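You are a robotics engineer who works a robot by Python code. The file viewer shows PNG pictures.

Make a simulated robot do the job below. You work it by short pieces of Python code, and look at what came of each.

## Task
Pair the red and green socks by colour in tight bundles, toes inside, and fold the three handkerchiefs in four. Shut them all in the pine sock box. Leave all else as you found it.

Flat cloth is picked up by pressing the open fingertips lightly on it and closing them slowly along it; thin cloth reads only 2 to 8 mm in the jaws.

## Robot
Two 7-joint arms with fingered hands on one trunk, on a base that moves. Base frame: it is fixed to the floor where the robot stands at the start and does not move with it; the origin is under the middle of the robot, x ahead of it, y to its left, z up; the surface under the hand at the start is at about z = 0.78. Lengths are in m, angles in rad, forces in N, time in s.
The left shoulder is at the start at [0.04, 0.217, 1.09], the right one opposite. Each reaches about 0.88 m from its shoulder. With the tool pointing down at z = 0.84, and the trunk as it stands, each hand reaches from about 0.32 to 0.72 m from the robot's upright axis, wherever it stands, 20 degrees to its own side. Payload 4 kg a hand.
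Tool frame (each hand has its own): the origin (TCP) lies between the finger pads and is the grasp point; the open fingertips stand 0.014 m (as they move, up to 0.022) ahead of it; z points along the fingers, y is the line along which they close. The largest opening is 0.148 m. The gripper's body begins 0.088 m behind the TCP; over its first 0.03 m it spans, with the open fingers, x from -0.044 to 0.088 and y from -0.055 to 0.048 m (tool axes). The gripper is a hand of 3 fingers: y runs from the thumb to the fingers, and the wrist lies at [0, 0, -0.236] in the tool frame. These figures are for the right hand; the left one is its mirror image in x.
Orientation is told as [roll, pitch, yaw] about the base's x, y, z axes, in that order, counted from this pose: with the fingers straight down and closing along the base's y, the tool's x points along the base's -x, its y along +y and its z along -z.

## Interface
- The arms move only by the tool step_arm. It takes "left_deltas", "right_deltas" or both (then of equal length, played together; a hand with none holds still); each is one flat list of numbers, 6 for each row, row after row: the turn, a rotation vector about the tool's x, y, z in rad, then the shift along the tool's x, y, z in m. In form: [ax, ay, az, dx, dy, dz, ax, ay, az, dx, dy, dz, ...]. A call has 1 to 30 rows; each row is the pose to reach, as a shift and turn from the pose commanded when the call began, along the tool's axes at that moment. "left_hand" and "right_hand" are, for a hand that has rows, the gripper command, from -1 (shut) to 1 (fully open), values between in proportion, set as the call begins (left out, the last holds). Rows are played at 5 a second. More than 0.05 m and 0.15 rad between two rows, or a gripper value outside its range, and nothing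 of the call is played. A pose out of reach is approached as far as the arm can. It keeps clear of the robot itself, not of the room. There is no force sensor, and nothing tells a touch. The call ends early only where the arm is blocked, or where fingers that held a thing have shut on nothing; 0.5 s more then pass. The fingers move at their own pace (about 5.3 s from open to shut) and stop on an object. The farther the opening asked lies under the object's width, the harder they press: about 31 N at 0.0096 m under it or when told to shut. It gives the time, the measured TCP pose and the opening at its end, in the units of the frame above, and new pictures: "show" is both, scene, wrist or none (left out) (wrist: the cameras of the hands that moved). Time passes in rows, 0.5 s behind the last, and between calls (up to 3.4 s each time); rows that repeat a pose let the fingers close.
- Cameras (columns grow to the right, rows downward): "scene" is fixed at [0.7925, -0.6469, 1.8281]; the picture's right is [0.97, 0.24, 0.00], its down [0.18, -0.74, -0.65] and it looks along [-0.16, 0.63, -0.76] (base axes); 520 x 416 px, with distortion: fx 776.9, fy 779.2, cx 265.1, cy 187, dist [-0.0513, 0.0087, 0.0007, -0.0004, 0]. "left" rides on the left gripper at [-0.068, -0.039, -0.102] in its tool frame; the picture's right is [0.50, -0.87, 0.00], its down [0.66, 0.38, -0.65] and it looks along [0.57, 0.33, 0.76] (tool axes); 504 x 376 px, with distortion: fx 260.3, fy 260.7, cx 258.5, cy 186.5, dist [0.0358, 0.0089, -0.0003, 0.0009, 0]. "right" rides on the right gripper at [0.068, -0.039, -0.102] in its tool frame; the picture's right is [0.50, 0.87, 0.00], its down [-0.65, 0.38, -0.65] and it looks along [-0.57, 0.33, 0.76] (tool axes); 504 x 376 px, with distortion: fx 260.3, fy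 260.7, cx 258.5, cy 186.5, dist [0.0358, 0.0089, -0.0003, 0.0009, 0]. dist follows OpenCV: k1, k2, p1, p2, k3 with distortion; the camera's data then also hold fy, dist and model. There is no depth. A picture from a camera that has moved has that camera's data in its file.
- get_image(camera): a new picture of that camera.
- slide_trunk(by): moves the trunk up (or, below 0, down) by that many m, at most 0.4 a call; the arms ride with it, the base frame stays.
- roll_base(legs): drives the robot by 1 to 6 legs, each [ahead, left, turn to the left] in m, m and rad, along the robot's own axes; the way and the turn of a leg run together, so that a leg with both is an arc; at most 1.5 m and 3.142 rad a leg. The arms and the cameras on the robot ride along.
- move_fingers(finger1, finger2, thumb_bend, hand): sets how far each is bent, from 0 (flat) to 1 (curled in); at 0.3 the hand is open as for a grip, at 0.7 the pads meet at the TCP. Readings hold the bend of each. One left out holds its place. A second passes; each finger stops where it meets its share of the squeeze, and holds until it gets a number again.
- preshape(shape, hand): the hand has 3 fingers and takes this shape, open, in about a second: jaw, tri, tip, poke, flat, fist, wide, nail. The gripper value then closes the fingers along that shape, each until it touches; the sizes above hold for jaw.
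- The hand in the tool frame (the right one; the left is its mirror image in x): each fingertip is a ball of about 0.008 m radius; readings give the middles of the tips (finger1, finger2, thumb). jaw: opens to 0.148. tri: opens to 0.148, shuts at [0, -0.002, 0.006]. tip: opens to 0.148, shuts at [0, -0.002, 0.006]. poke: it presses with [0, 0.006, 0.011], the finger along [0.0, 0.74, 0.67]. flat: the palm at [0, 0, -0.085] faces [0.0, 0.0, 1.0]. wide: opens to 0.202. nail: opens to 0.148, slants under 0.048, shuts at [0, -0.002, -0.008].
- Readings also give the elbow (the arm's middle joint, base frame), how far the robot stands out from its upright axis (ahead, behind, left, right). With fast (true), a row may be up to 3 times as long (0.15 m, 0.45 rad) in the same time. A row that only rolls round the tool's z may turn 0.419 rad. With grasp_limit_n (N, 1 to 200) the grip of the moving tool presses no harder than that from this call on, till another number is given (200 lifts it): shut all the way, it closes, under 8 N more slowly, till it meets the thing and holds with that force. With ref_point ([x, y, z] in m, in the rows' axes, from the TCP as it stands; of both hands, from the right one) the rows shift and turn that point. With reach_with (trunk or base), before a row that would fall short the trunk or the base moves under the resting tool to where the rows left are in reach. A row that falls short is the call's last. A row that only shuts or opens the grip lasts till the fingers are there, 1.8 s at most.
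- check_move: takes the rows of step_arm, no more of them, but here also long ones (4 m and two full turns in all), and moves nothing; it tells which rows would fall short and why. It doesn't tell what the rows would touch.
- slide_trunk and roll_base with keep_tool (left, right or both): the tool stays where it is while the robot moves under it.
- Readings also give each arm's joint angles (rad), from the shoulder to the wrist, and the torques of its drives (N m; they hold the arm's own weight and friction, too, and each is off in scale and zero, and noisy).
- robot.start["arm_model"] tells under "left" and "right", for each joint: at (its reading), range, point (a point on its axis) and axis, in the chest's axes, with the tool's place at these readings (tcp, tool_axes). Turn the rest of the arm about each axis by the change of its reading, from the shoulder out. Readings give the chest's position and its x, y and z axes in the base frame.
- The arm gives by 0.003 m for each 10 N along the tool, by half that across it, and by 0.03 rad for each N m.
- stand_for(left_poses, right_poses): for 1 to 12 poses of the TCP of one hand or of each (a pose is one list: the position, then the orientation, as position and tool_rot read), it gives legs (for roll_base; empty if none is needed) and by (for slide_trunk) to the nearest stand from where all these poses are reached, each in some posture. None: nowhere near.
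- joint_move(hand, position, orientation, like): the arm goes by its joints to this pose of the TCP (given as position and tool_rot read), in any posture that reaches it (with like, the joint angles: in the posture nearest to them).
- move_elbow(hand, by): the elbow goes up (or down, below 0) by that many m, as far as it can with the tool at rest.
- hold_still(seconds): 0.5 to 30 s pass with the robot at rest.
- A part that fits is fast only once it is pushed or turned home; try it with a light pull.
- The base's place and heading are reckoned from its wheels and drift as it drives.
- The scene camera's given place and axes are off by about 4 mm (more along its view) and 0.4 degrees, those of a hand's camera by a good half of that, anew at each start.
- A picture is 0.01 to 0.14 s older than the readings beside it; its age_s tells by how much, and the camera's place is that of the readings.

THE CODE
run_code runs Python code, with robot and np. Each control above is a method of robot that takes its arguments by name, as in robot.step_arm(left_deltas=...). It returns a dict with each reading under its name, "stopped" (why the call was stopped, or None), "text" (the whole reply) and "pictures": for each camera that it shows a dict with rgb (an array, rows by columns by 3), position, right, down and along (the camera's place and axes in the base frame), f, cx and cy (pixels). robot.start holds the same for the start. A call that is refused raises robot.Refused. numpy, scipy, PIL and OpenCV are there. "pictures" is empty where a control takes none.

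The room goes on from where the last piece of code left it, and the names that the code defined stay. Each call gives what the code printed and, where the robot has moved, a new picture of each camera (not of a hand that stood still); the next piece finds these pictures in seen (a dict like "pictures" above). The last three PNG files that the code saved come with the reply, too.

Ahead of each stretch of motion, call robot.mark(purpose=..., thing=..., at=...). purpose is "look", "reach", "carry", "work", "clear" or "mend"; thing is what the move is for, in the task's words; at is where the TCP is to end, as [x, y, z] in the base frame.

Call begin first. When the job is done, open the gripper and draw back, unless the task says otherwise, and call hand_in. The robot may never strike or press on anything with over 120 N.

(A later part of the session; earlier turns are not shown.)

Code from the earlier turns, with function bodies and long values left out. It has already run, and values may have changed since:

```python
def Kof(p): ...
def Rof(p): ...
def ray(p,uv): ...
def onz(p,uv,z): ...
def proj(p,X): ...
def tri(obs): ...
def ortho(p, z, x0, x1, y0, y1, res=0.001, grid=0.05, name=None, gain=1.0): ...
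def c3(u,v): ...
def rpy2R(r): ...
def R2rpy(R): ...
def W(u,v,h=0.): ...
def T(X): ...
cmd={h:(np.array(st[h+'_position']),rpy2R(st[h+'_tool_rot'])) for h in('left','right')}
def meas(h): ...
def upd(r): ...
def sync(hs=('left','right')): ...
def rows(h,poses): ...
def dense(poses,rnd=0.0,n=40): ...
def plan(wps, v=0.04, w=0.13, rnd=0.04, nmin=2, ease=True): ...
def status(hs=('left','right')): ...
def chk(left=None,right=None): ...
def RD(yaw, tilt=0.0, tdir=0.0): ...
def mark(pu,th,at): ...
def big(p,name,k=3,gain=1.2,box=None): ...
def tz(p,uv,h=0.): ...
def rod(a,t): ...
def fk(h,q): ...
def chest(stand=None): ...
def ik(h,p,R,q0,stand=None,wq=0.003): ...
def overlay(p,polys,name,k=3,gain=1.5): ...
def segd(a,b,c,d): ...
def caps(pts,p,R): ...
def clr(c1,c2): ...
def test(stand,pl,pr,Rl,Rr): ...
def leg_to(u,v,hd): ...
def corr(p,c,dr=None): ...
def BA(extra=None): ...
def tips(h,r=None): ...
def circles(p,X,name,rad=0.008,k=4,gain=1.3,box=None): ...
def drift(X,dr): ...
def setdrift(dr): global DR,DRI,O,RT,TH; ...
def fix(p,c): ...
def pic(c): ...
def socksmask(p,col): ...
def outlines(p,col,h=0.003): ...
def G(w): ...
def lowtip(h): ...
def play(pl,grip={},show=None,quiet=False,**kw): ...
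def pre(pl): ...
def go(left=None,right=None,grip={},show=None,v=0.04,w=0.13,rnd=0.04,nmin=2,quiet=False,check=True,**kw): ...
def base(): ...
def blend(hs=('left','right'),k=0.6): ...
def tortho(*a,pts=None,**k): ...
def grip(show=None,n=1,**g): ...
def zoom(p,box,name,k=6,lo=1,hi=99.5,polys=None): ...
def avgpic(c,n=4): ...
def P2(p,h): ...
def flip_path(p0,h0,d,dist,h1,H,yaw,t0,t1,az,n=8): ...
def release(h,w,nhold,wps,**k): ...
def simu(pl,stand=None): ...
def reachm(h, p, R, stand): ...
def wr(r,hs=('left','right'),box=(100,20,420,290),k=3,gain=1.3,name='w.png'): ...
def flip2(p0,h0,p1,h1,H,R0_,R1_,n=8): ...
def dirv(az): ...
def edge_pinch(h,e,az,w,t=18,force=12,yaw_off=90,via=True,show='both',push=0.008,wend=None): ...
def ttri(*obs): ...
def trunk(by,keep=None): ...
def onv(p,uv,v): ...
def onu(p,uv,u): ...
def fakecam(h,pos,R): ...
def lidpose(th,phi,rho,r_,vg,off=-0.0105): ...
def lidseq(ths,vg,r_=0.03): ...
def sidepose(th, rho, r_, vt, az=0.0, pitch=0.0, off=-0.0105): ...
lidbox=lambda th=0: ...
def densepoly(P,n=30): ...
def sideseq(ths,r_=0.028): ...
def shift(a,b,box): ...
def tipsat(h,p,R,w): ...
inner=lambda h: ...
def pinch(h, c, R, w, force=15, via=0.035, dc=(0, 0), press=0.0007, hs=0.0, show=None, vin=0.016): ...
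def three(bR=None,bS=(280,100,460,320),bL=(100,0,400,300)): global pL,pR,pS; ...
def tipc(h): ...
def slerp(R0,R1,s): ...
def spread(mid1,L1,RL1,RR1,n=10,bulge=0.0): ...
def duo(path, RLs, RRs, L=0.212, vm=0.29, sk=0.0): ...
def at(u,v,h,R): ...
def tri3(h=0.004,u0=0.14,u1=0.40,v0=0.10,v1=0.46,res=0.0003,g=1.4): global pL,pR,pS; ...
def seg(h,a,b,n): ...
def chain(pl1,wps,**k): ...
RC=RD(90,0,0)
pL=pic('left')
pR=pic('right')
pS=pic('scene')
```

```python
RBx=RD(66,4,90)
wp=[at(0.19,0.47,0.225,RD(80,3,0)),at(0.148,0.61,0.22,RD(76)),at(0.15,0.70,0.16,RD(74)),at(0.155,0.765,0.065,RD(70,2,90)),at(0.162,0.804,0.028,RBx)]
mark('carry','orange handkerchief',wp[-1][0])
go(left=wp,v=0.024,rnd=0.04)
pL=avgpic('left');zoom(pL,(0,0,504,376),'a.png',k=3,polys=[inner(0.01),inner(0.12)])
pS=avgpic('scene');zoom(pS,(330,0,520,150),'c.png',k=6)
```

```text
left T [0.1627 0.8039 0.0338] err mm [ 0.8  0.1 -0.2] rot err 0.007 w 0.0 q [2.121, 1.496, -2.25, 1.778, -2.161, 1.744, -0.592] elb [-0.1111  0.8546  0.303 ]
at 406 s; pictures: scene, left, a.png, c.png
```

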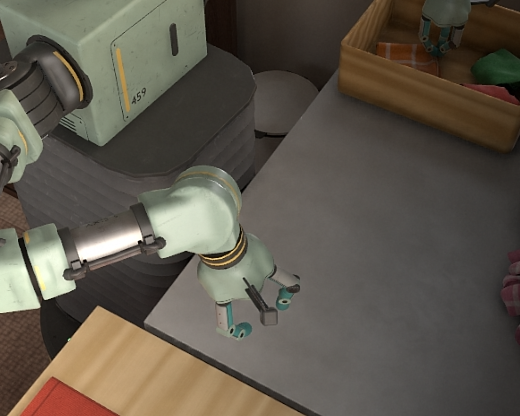

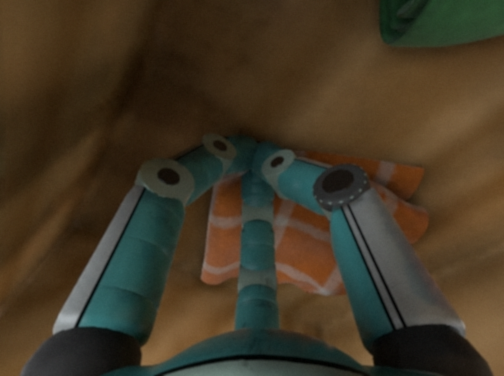

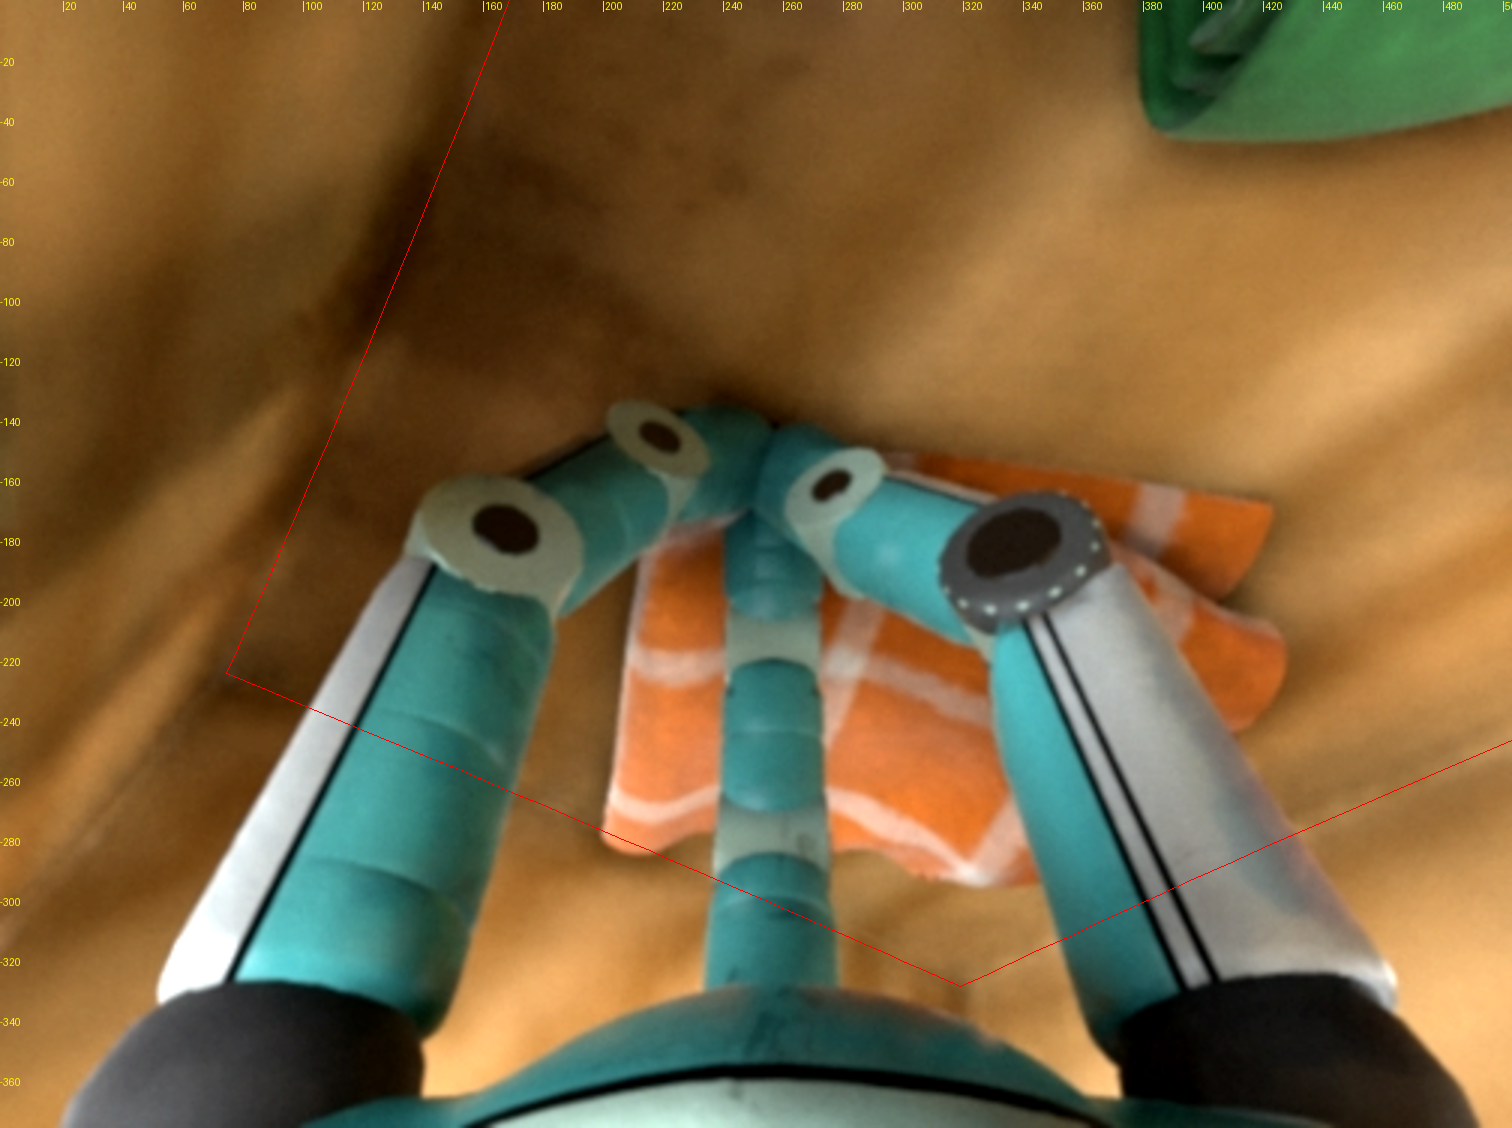

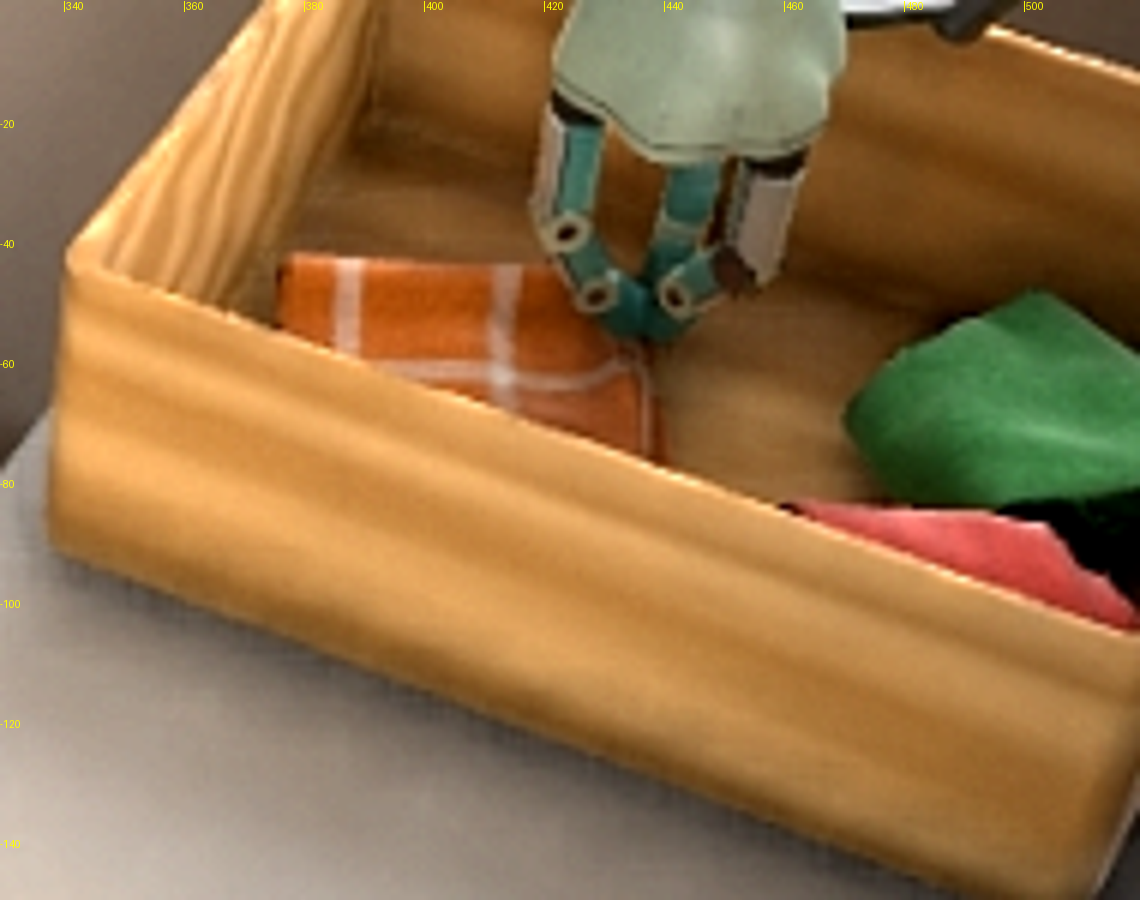

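```python
tortho(pL,0.014,0.02,0.26,0.62,0.86,0.00025,0.02,'a.png',1.4)
mark('clear','orange handkerchief',W(0.16,0.76,0.19))
pl1={'left':seg('left',cmd['left'],at(0.166,0.803,0.026,RBx),2)+seg('left',at(0.166,0.803,0.026,RBx),at(0.168,0.802,0.031,RBx),4)}
pl=chain(pl1,{'left':[at(0.168,0.797,0.075,RBx),at(0.12,0.74,0.19,RD(80,5,-120))]},v=0.028,w=0.1,rnd=0.03)
assert pre(pl)
play(pl,grip={'left':G(0.036)})
pL=avgpic('left');tortho(pL,0.014,0.02,0.26,0.62,0.86,0.00025,0.02,'b.png',1.4);zoom(pL,(60,0,400,220),'c.png',k=4)
```

```text
left T [0.1208 0.7409 0.1956] err mm [ 0.6  0.3 -0.4] rot err 0.003 w 0.0355 q [2.321, 1.489, -1.922, 1.878, -2.283, 2.499, -0.632] elb [-0.115   0.8535  0.324 ]
at 409 s; pictures: scene, left, a.png, b.png, c.png
```

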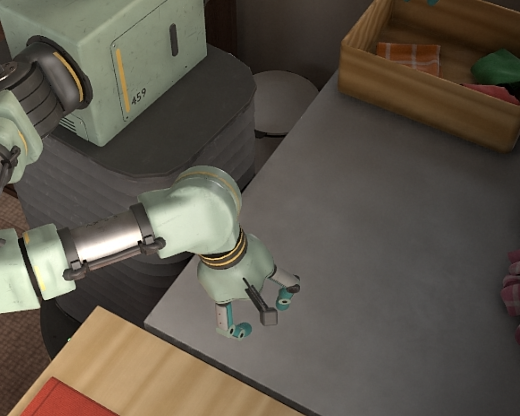

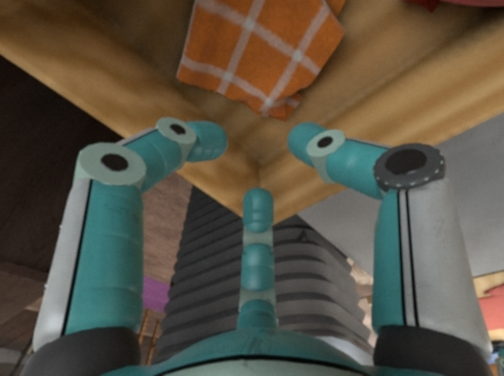

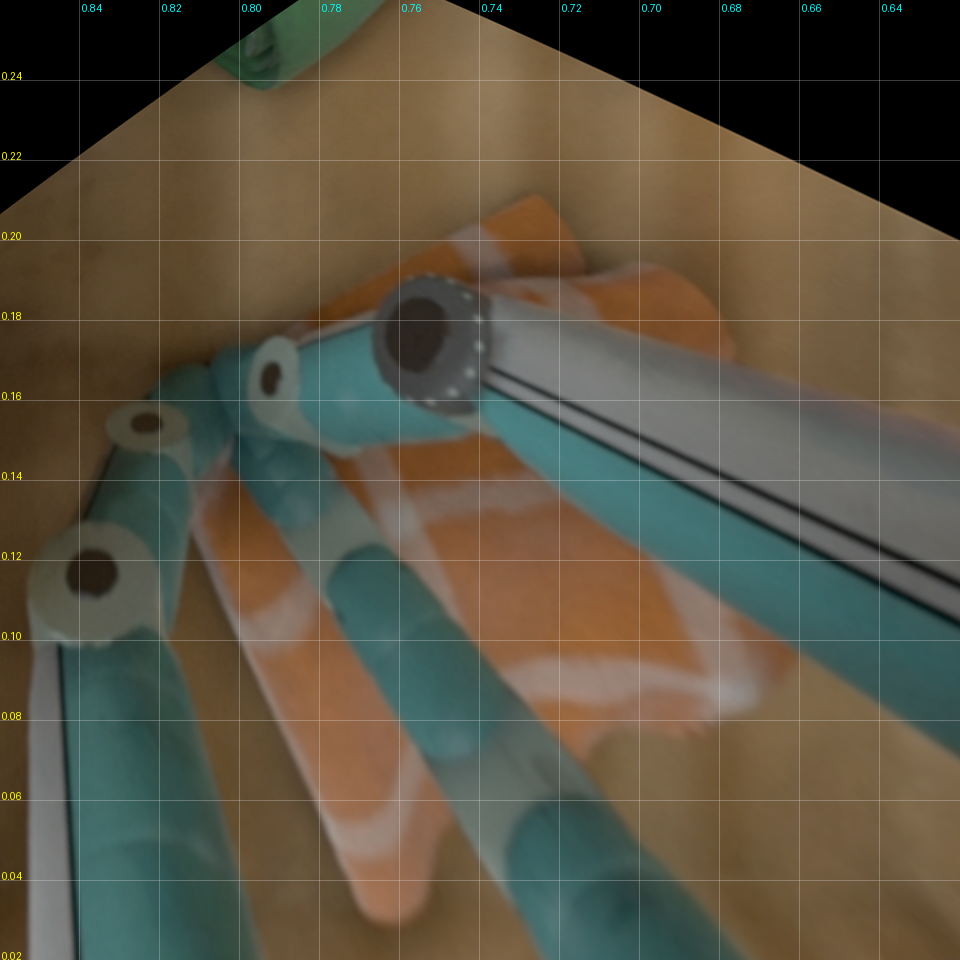

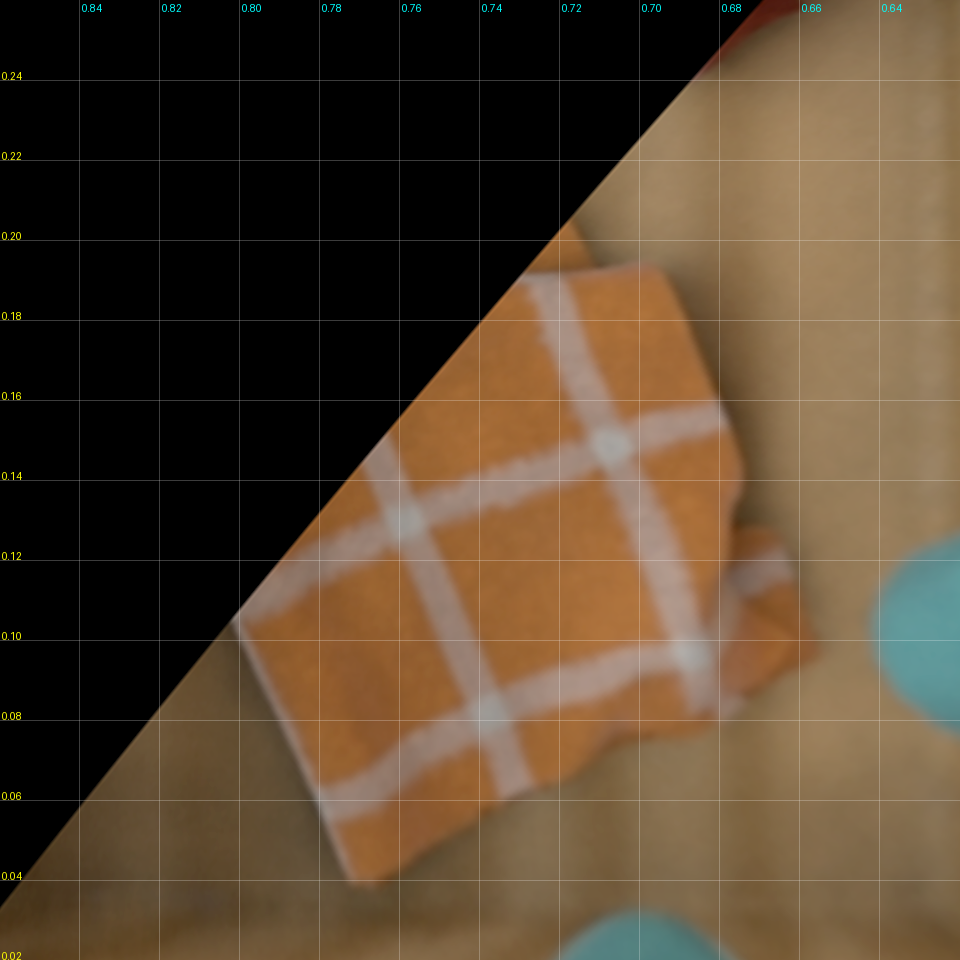

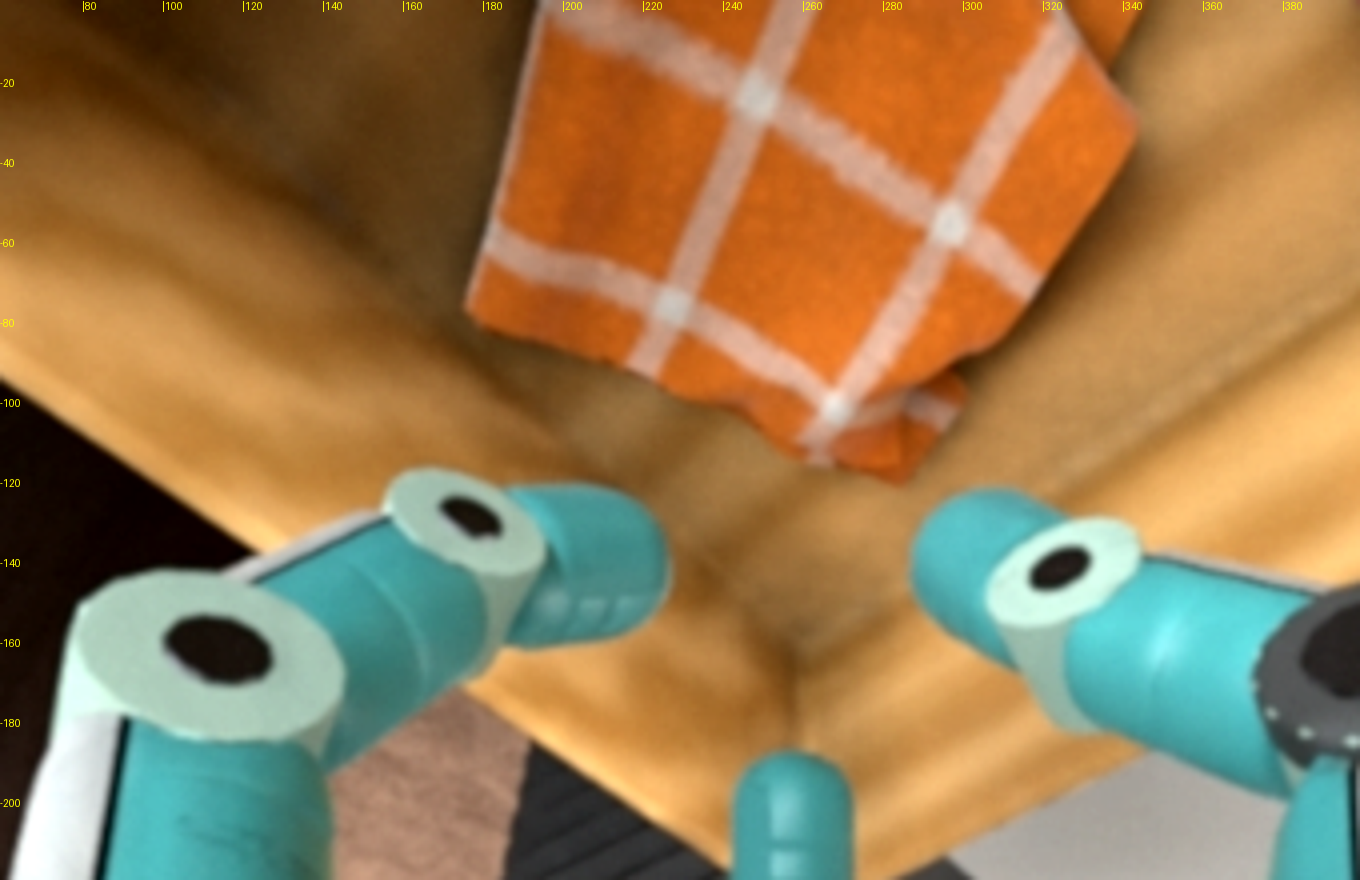

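```python
mark('reach','pink handkerchief',W(0.46,0.42,0.02))
Rv=RD(70,28,-12)
go(left=[at(0.22,0.60,0.215,RD(78,8,-40)),at(0.42,0.42,0.13,Rv)],grip={'left':G(0.042)},v=0.045,rnd=0.06)
pL=avgpic('left');pS=avgpic('scene');pL_prev=pL
zoom(pL,(150,0,504,260),'a.png',k=4);tortho(pL,0.015,0.40,0.60,0.20,0.60,0.0003,0.02,'b.png',1.5);zoom(pS,(480,235,520,350),'c.png',k=10)
```

```text
left T [0.4176 0.4205 0.1355] err mm [ 0.3 -0.2  0.2] rot err 0.006 w 0.041 q [1.737, 0.632, -1.684, 1.566, -2.225, 1.445, 0.318] elb [0.1295 0.6632 0.341 ]
at 413 s; pictures: scene, left, a.png, b.png, c.png
```

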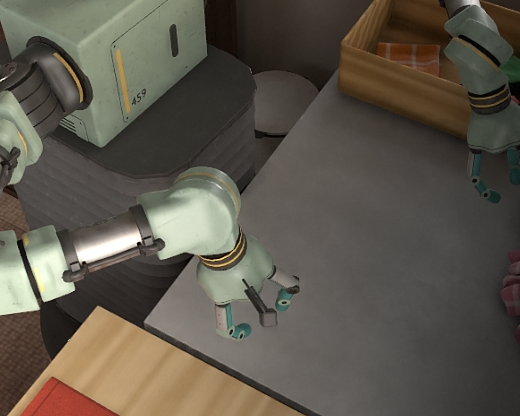

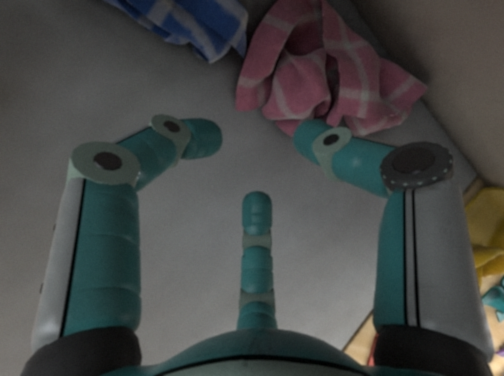

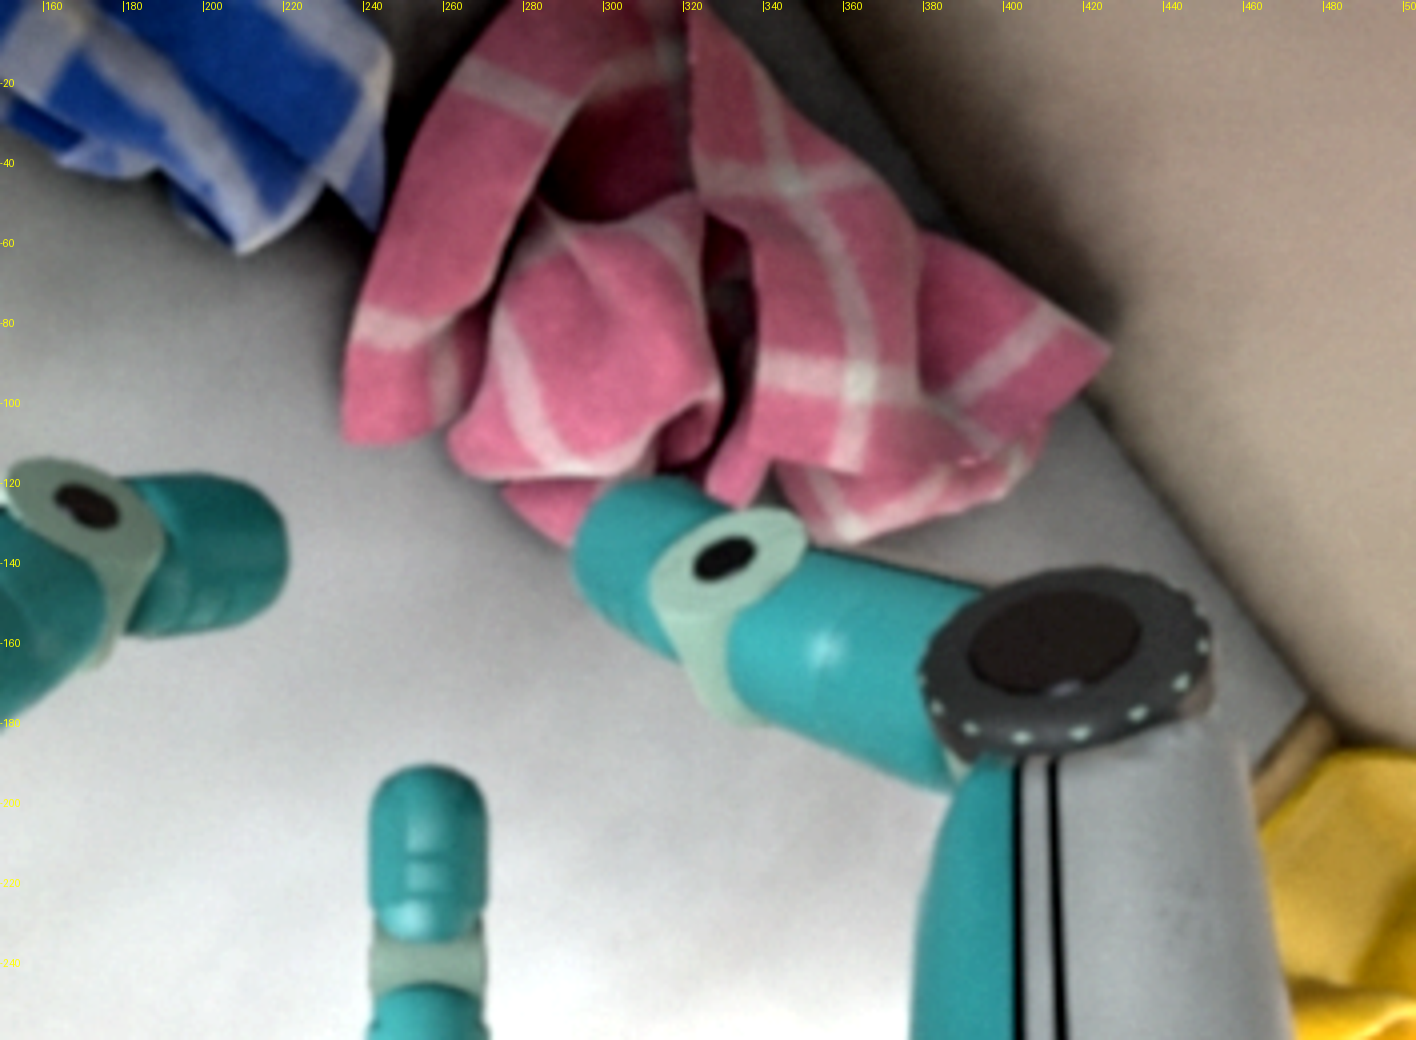

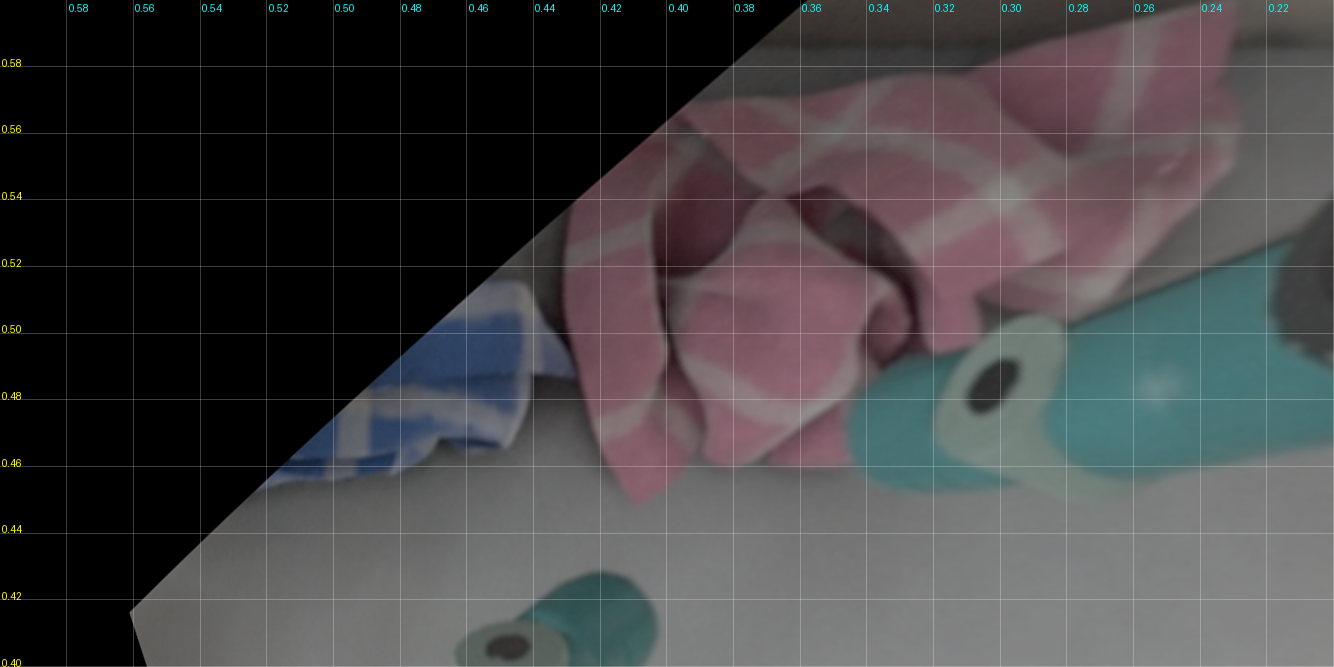

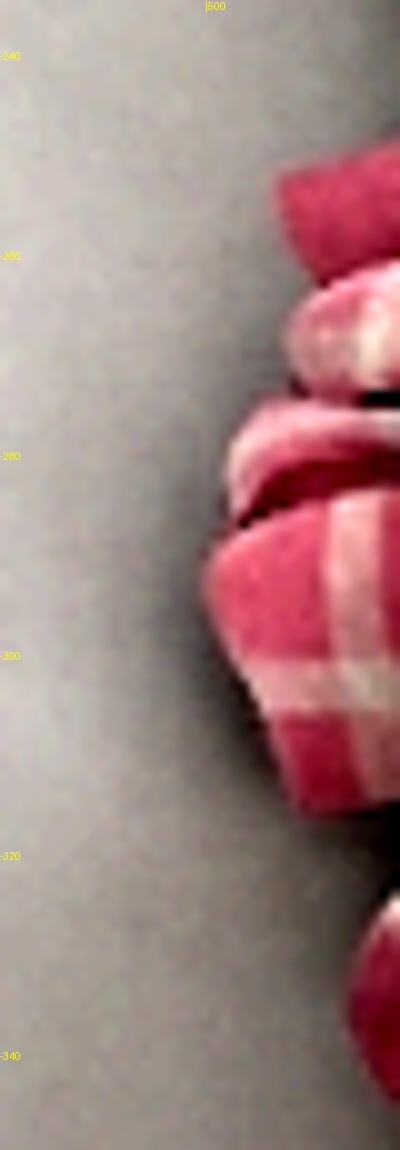

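```python
ttri((pS,(507,252)),(pL,(235,109.5)))
ttri((pS,(511.5,262)),(pL,(258,107)))
ttri((pS,(508,268)),(pL,(262,110)))
ttri((pS,(509,315)),(pL,(334,126)))
zoom(pL,(215,40,315,140),'a.png',k=10)
```

```text
[0.4486 0.4055 0.0017] [array([0.7, 0.2]), array([-0.6,  1.1])]
[0.4625 0.3882 0.0038] [array([1.3, 0.3]), array([-1.1,  2. ])]
[ 0.4625  0.3799 -0.0036] [array([2.1, 0.5]), array([-1.7,  3.2])]
[ 0.4956  0.295  -0.0026] [array([4.4, 0.8]), array([-3.2,  5.3])]
at 413 s; pictures: a.png
```

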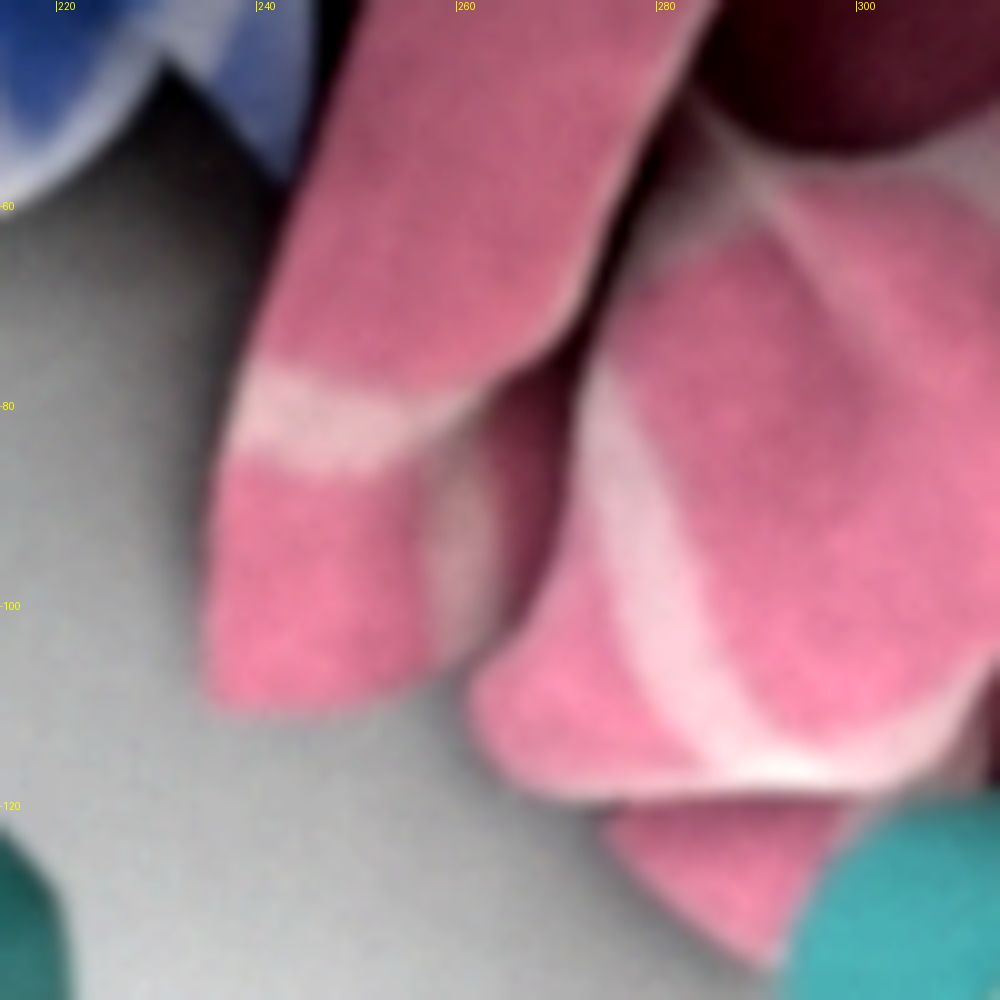

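```python
Rp=RD(90,12,-5)
print(reachm('left',W(0.465,0.415,0.017),Rp,None))
go(left=[at(0.457,0.416,0.06,Rp)],grip={'left':G(0.036)},v=0.025)
pL=avgpic('left')
X=tipsat('left',at(0.465,0.415,0.012,Rp)[0],Rp,0.036);print(T(X))
circles(pL,X,'a.png',k=4,box=(130,0,420,240))
print('stripe/edge');ttri((pL_prev,(238,79)),(pL,(280,78)))
```

```text
0.018732720717534623
left T [0.4562 0.4162 0.0656] err mm [ 0.4 -0.  -0.3] rot err 0.004 w 0.036 q [1.627, 0.361, -1.705, 0.948, -2.046, 1.585, 0.211] elb [0.1656 0.5695 0.308 ]
[[0.4523 0.4375 0.0089]
 [0.4522 0.3925 0.0097]
 [0.4904 0.415  0.0174]]
stripe/edge
[ 0.51    0.3706 -0.1702] [array([ 3.2, -0.8]), array([-3.9, -0.8])]
at 415 s; pictures: scene, left, a.png
```

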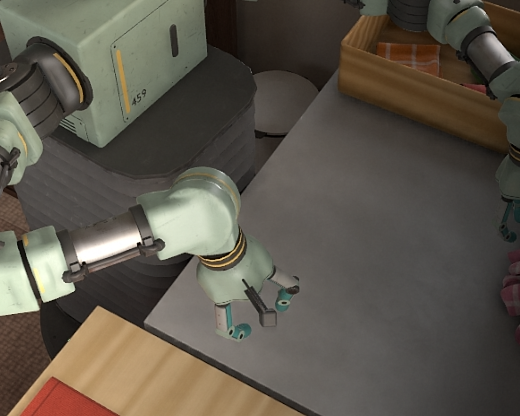

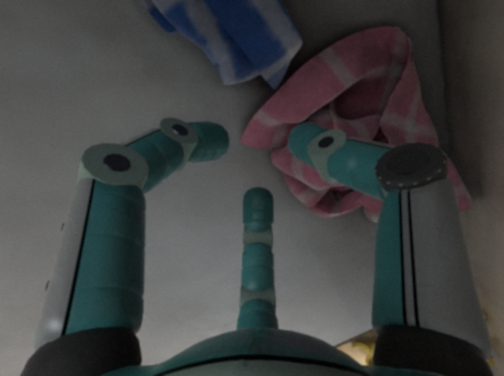

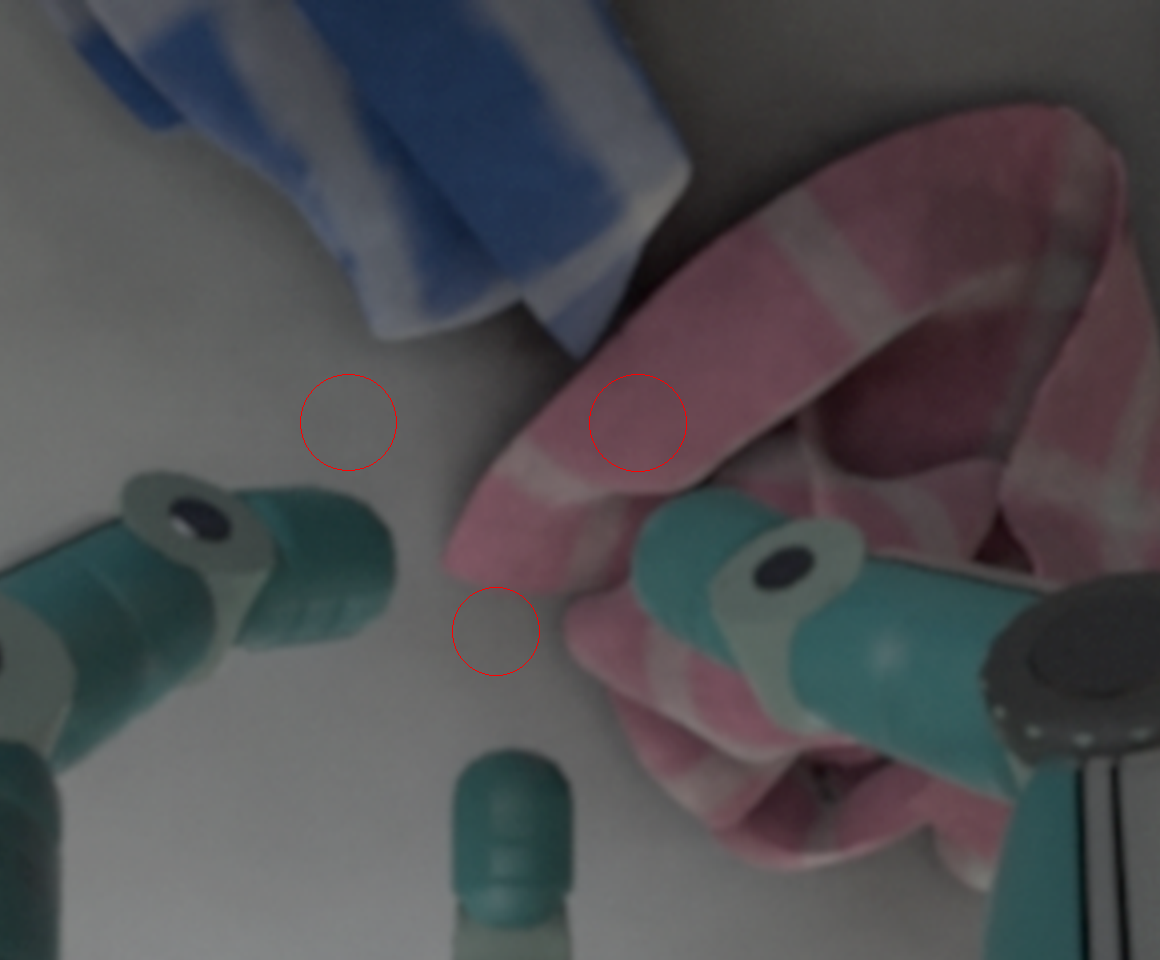

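```python
ttri((pL_prev,(238,79)),(pL,(258,112)));ttri((pL_prev,(263,17)),(pL,(326,50)))
pinch('left',(0.4655,0.414),Rp,0.036,force=15,via=0,dc=(-0.001,-0.006),press=0.0012)
pL=avgpic('left');zoom(pL,(130,0,420,240),'a.png',k=4)
mark('carry','pink handkerchief',W(0.28,0.33,0.40))
go(left=[at(0.455,0.405,0.045,Rp),at(0.43,0.39,0.11,RD(90,15,-5))],v=0.022,rnd=0.02)
pL=avgpic('left');zoom(pL,(130,0,480,260),'b.png',k=4)
pS=avgpic('scene');zoom(pS,(440,170,520,350),'c.png',k=6)
```

```text
[0.4717 0.4206 0.0118] [array([0.5, 0. ]), array([-0.6, -0.3])]
[0.5222 0.4304 0.0149] [array([ 0.8, -0.3]), array([-1.2, -0.2])]
left T [0.4649 0.4141 0.0191] err mm [ 0.6 -0.2  1.1] rot err 0.003 w 0.036 q [1.543, 0.319, -1.698, 0.852, -2.047, 1.503, 0.202] elb [0.1677 0.5545 0.278 ]
[0.0029 0.002  0.011 ]
left T [0.4646 0.4099 0.019 ] err mm [1.8 1.3 3.2] rot err 0.003 w 0.0 q [1.541, 0.311, -1.698, 0.848, -2.049, 1.503, 0.208] elb [0.1686 0.5516 0.278 ]
[[-0.0066, 0.0044, 0.0069], [0.0051, 0.0036, 0.0082], [-0.0004, -0.0049, 0.0081]] [0.0032 0.0023 0.0041]
left T [0.4291 0.3912 0.116 ] err mm [0.9 0.9 0.2] rot err 0.004 w 0.0 q [1.724, 0.412, -1.709, 1.197, -2.089, 1.627, 0.394] elb [0.1582 0.5882 0.342 ]
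at 424 s; pictures: scene, left, a.png, b.png, c.png
```

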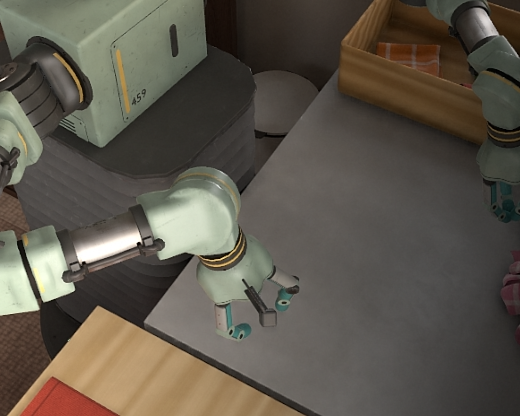

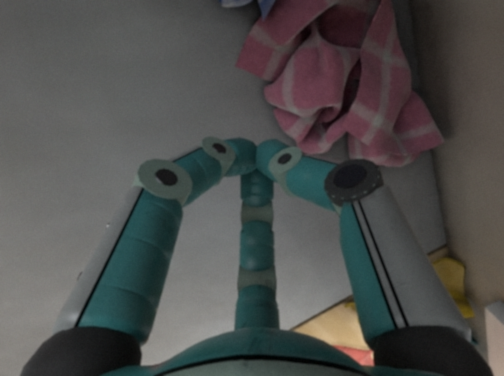

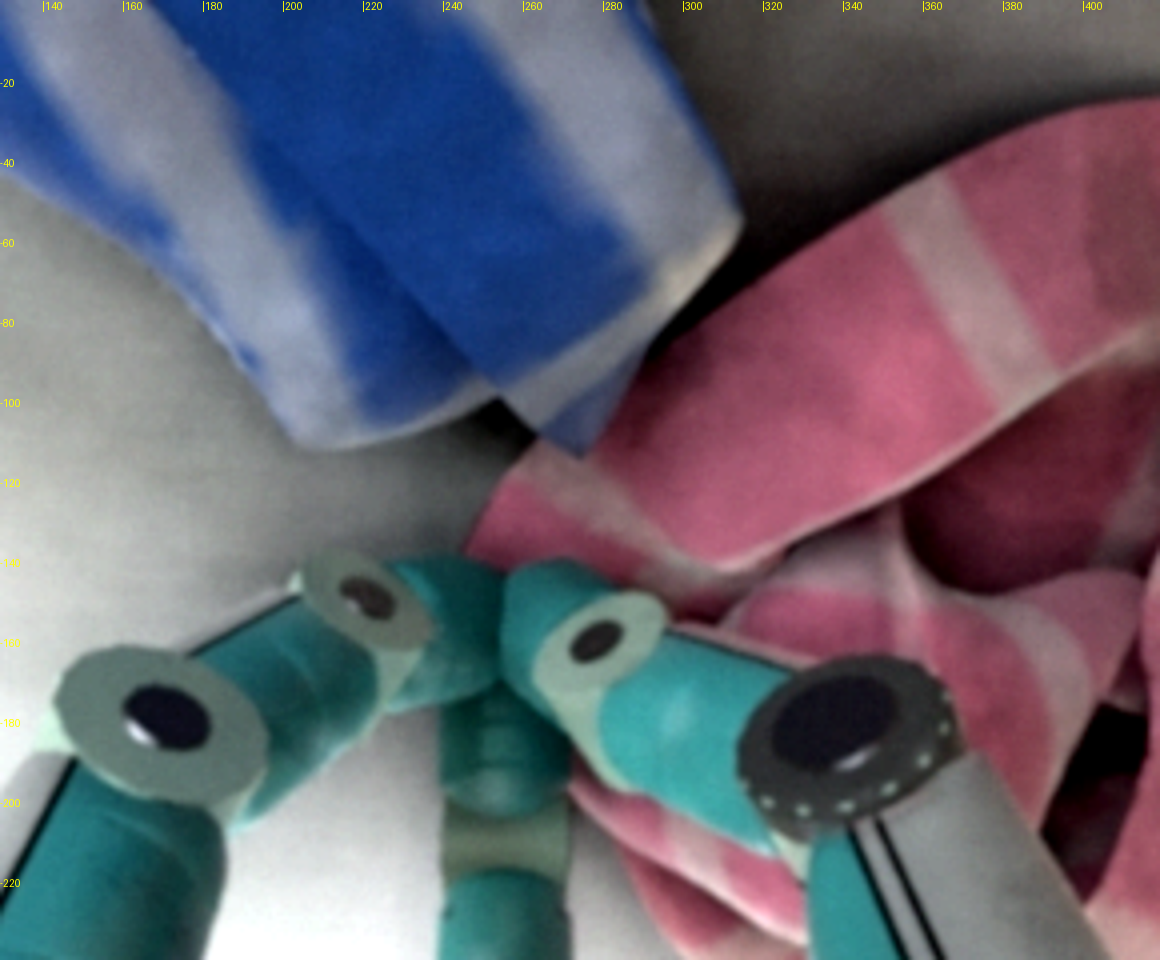

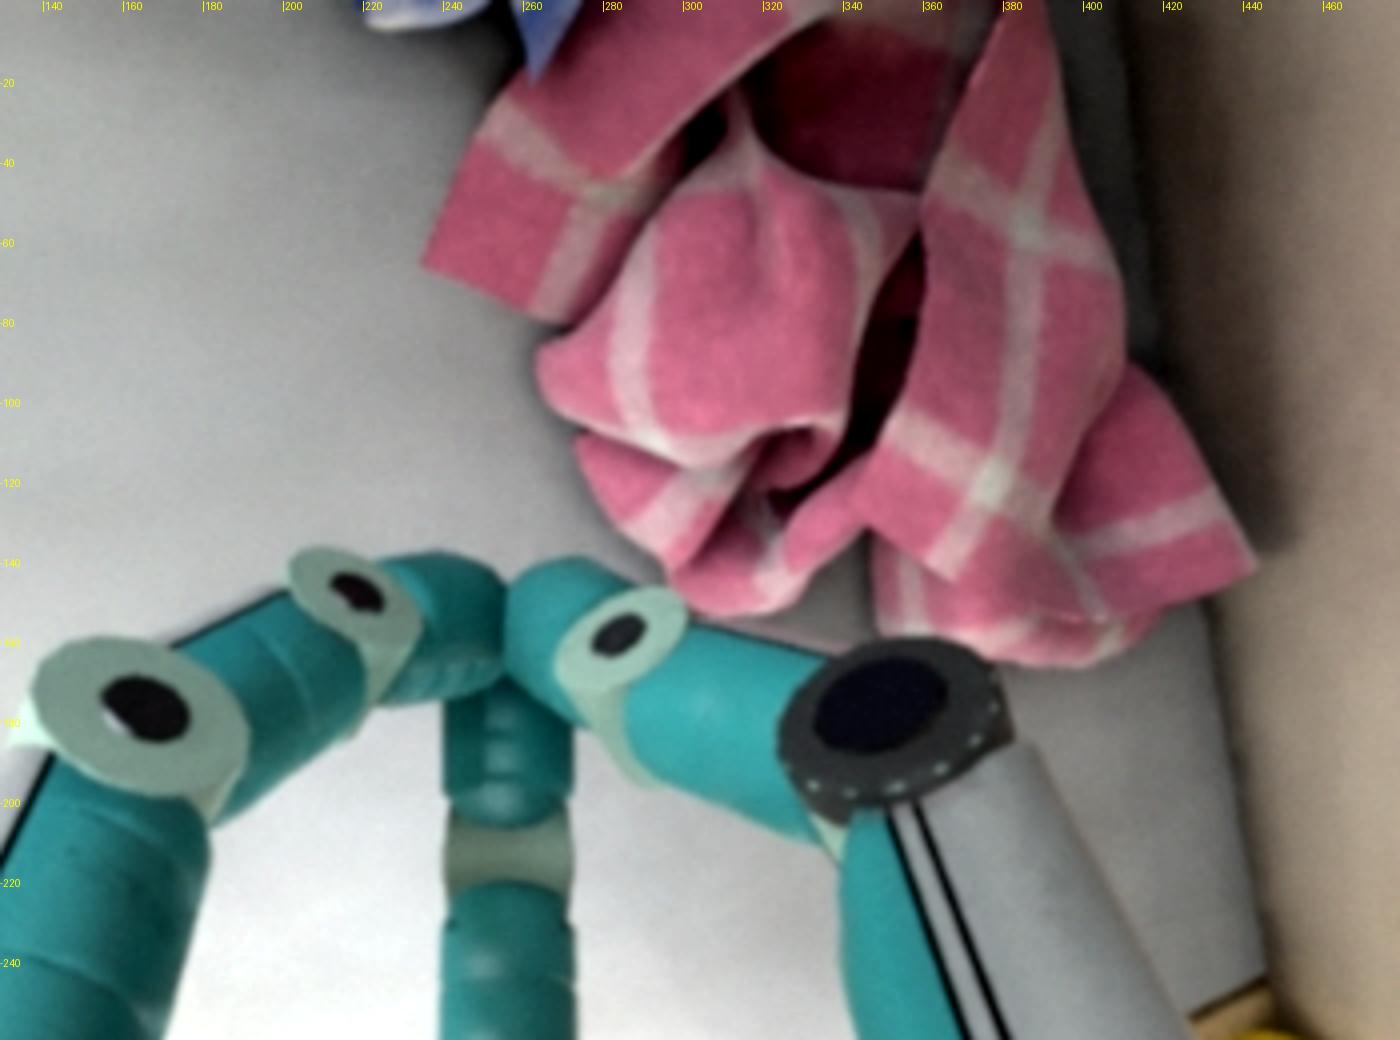

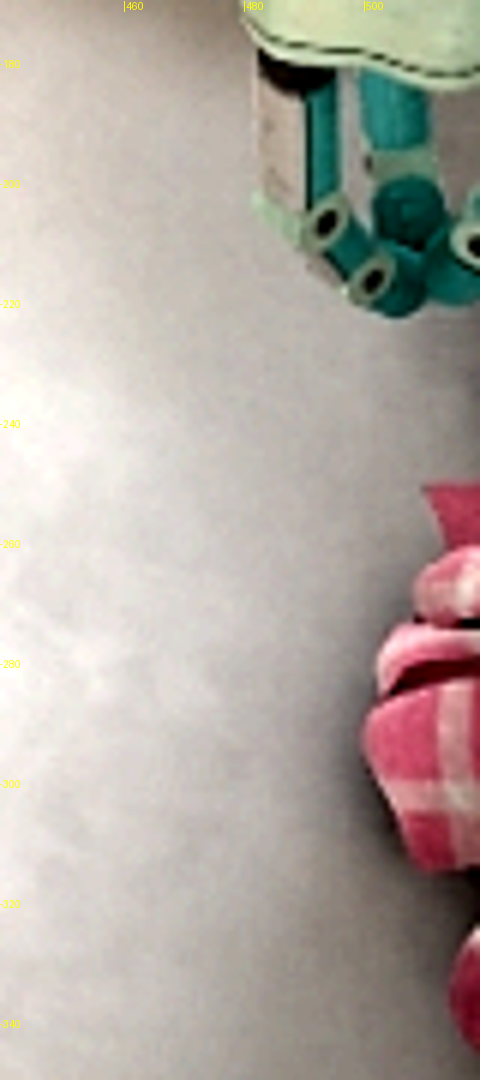

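```python
Rp=RD(80,23,-12)
print(reachm('left',W(0.49,0.365,0.02),Rp,None))
mark('mend','pink handkerchief',W(0.49,0.365,0.02))
pinch('left',(0.491,0.366),Rp,0.05,force=15,via=0.06,dc=(-0.002,0),press=0.0,hs=0.004,vin=0.014)
pL=avgpic('left');zoom(pL,(130,0,420,240),'a.png',k=4)
```

```text
0.028728335358512713
left T [0.4896 0.3665 0.0272] err mm [ 0.8 -0.3  0.6] rot err 0.004 w 0.0495 q [1.524, 0.307, -1.663, 0.953, -2.129, 1.306, 0.257] elb [0.1691 0.5497 0.273 ]
[0.0063 0.0076 0.0266]
left T [0.4875 0.3663 0.0231] err mm [ 0.7 -0.4  1.7] rot err 0.005 w 0.0 q [1.517, 0.311, -1.665, 0.967, -2.136, 1.297, 0.271] elb [0.1686 0.5516 0.27  ]
[[-0.0091, 0.0064, 0.0071], [0.0093, 0.006, 0.0071], [0.0001, -0.0065, 0.0072]] [0.0059 0.0064 0.011 ]
at 431 s; pictures: scene, left, a.png
```

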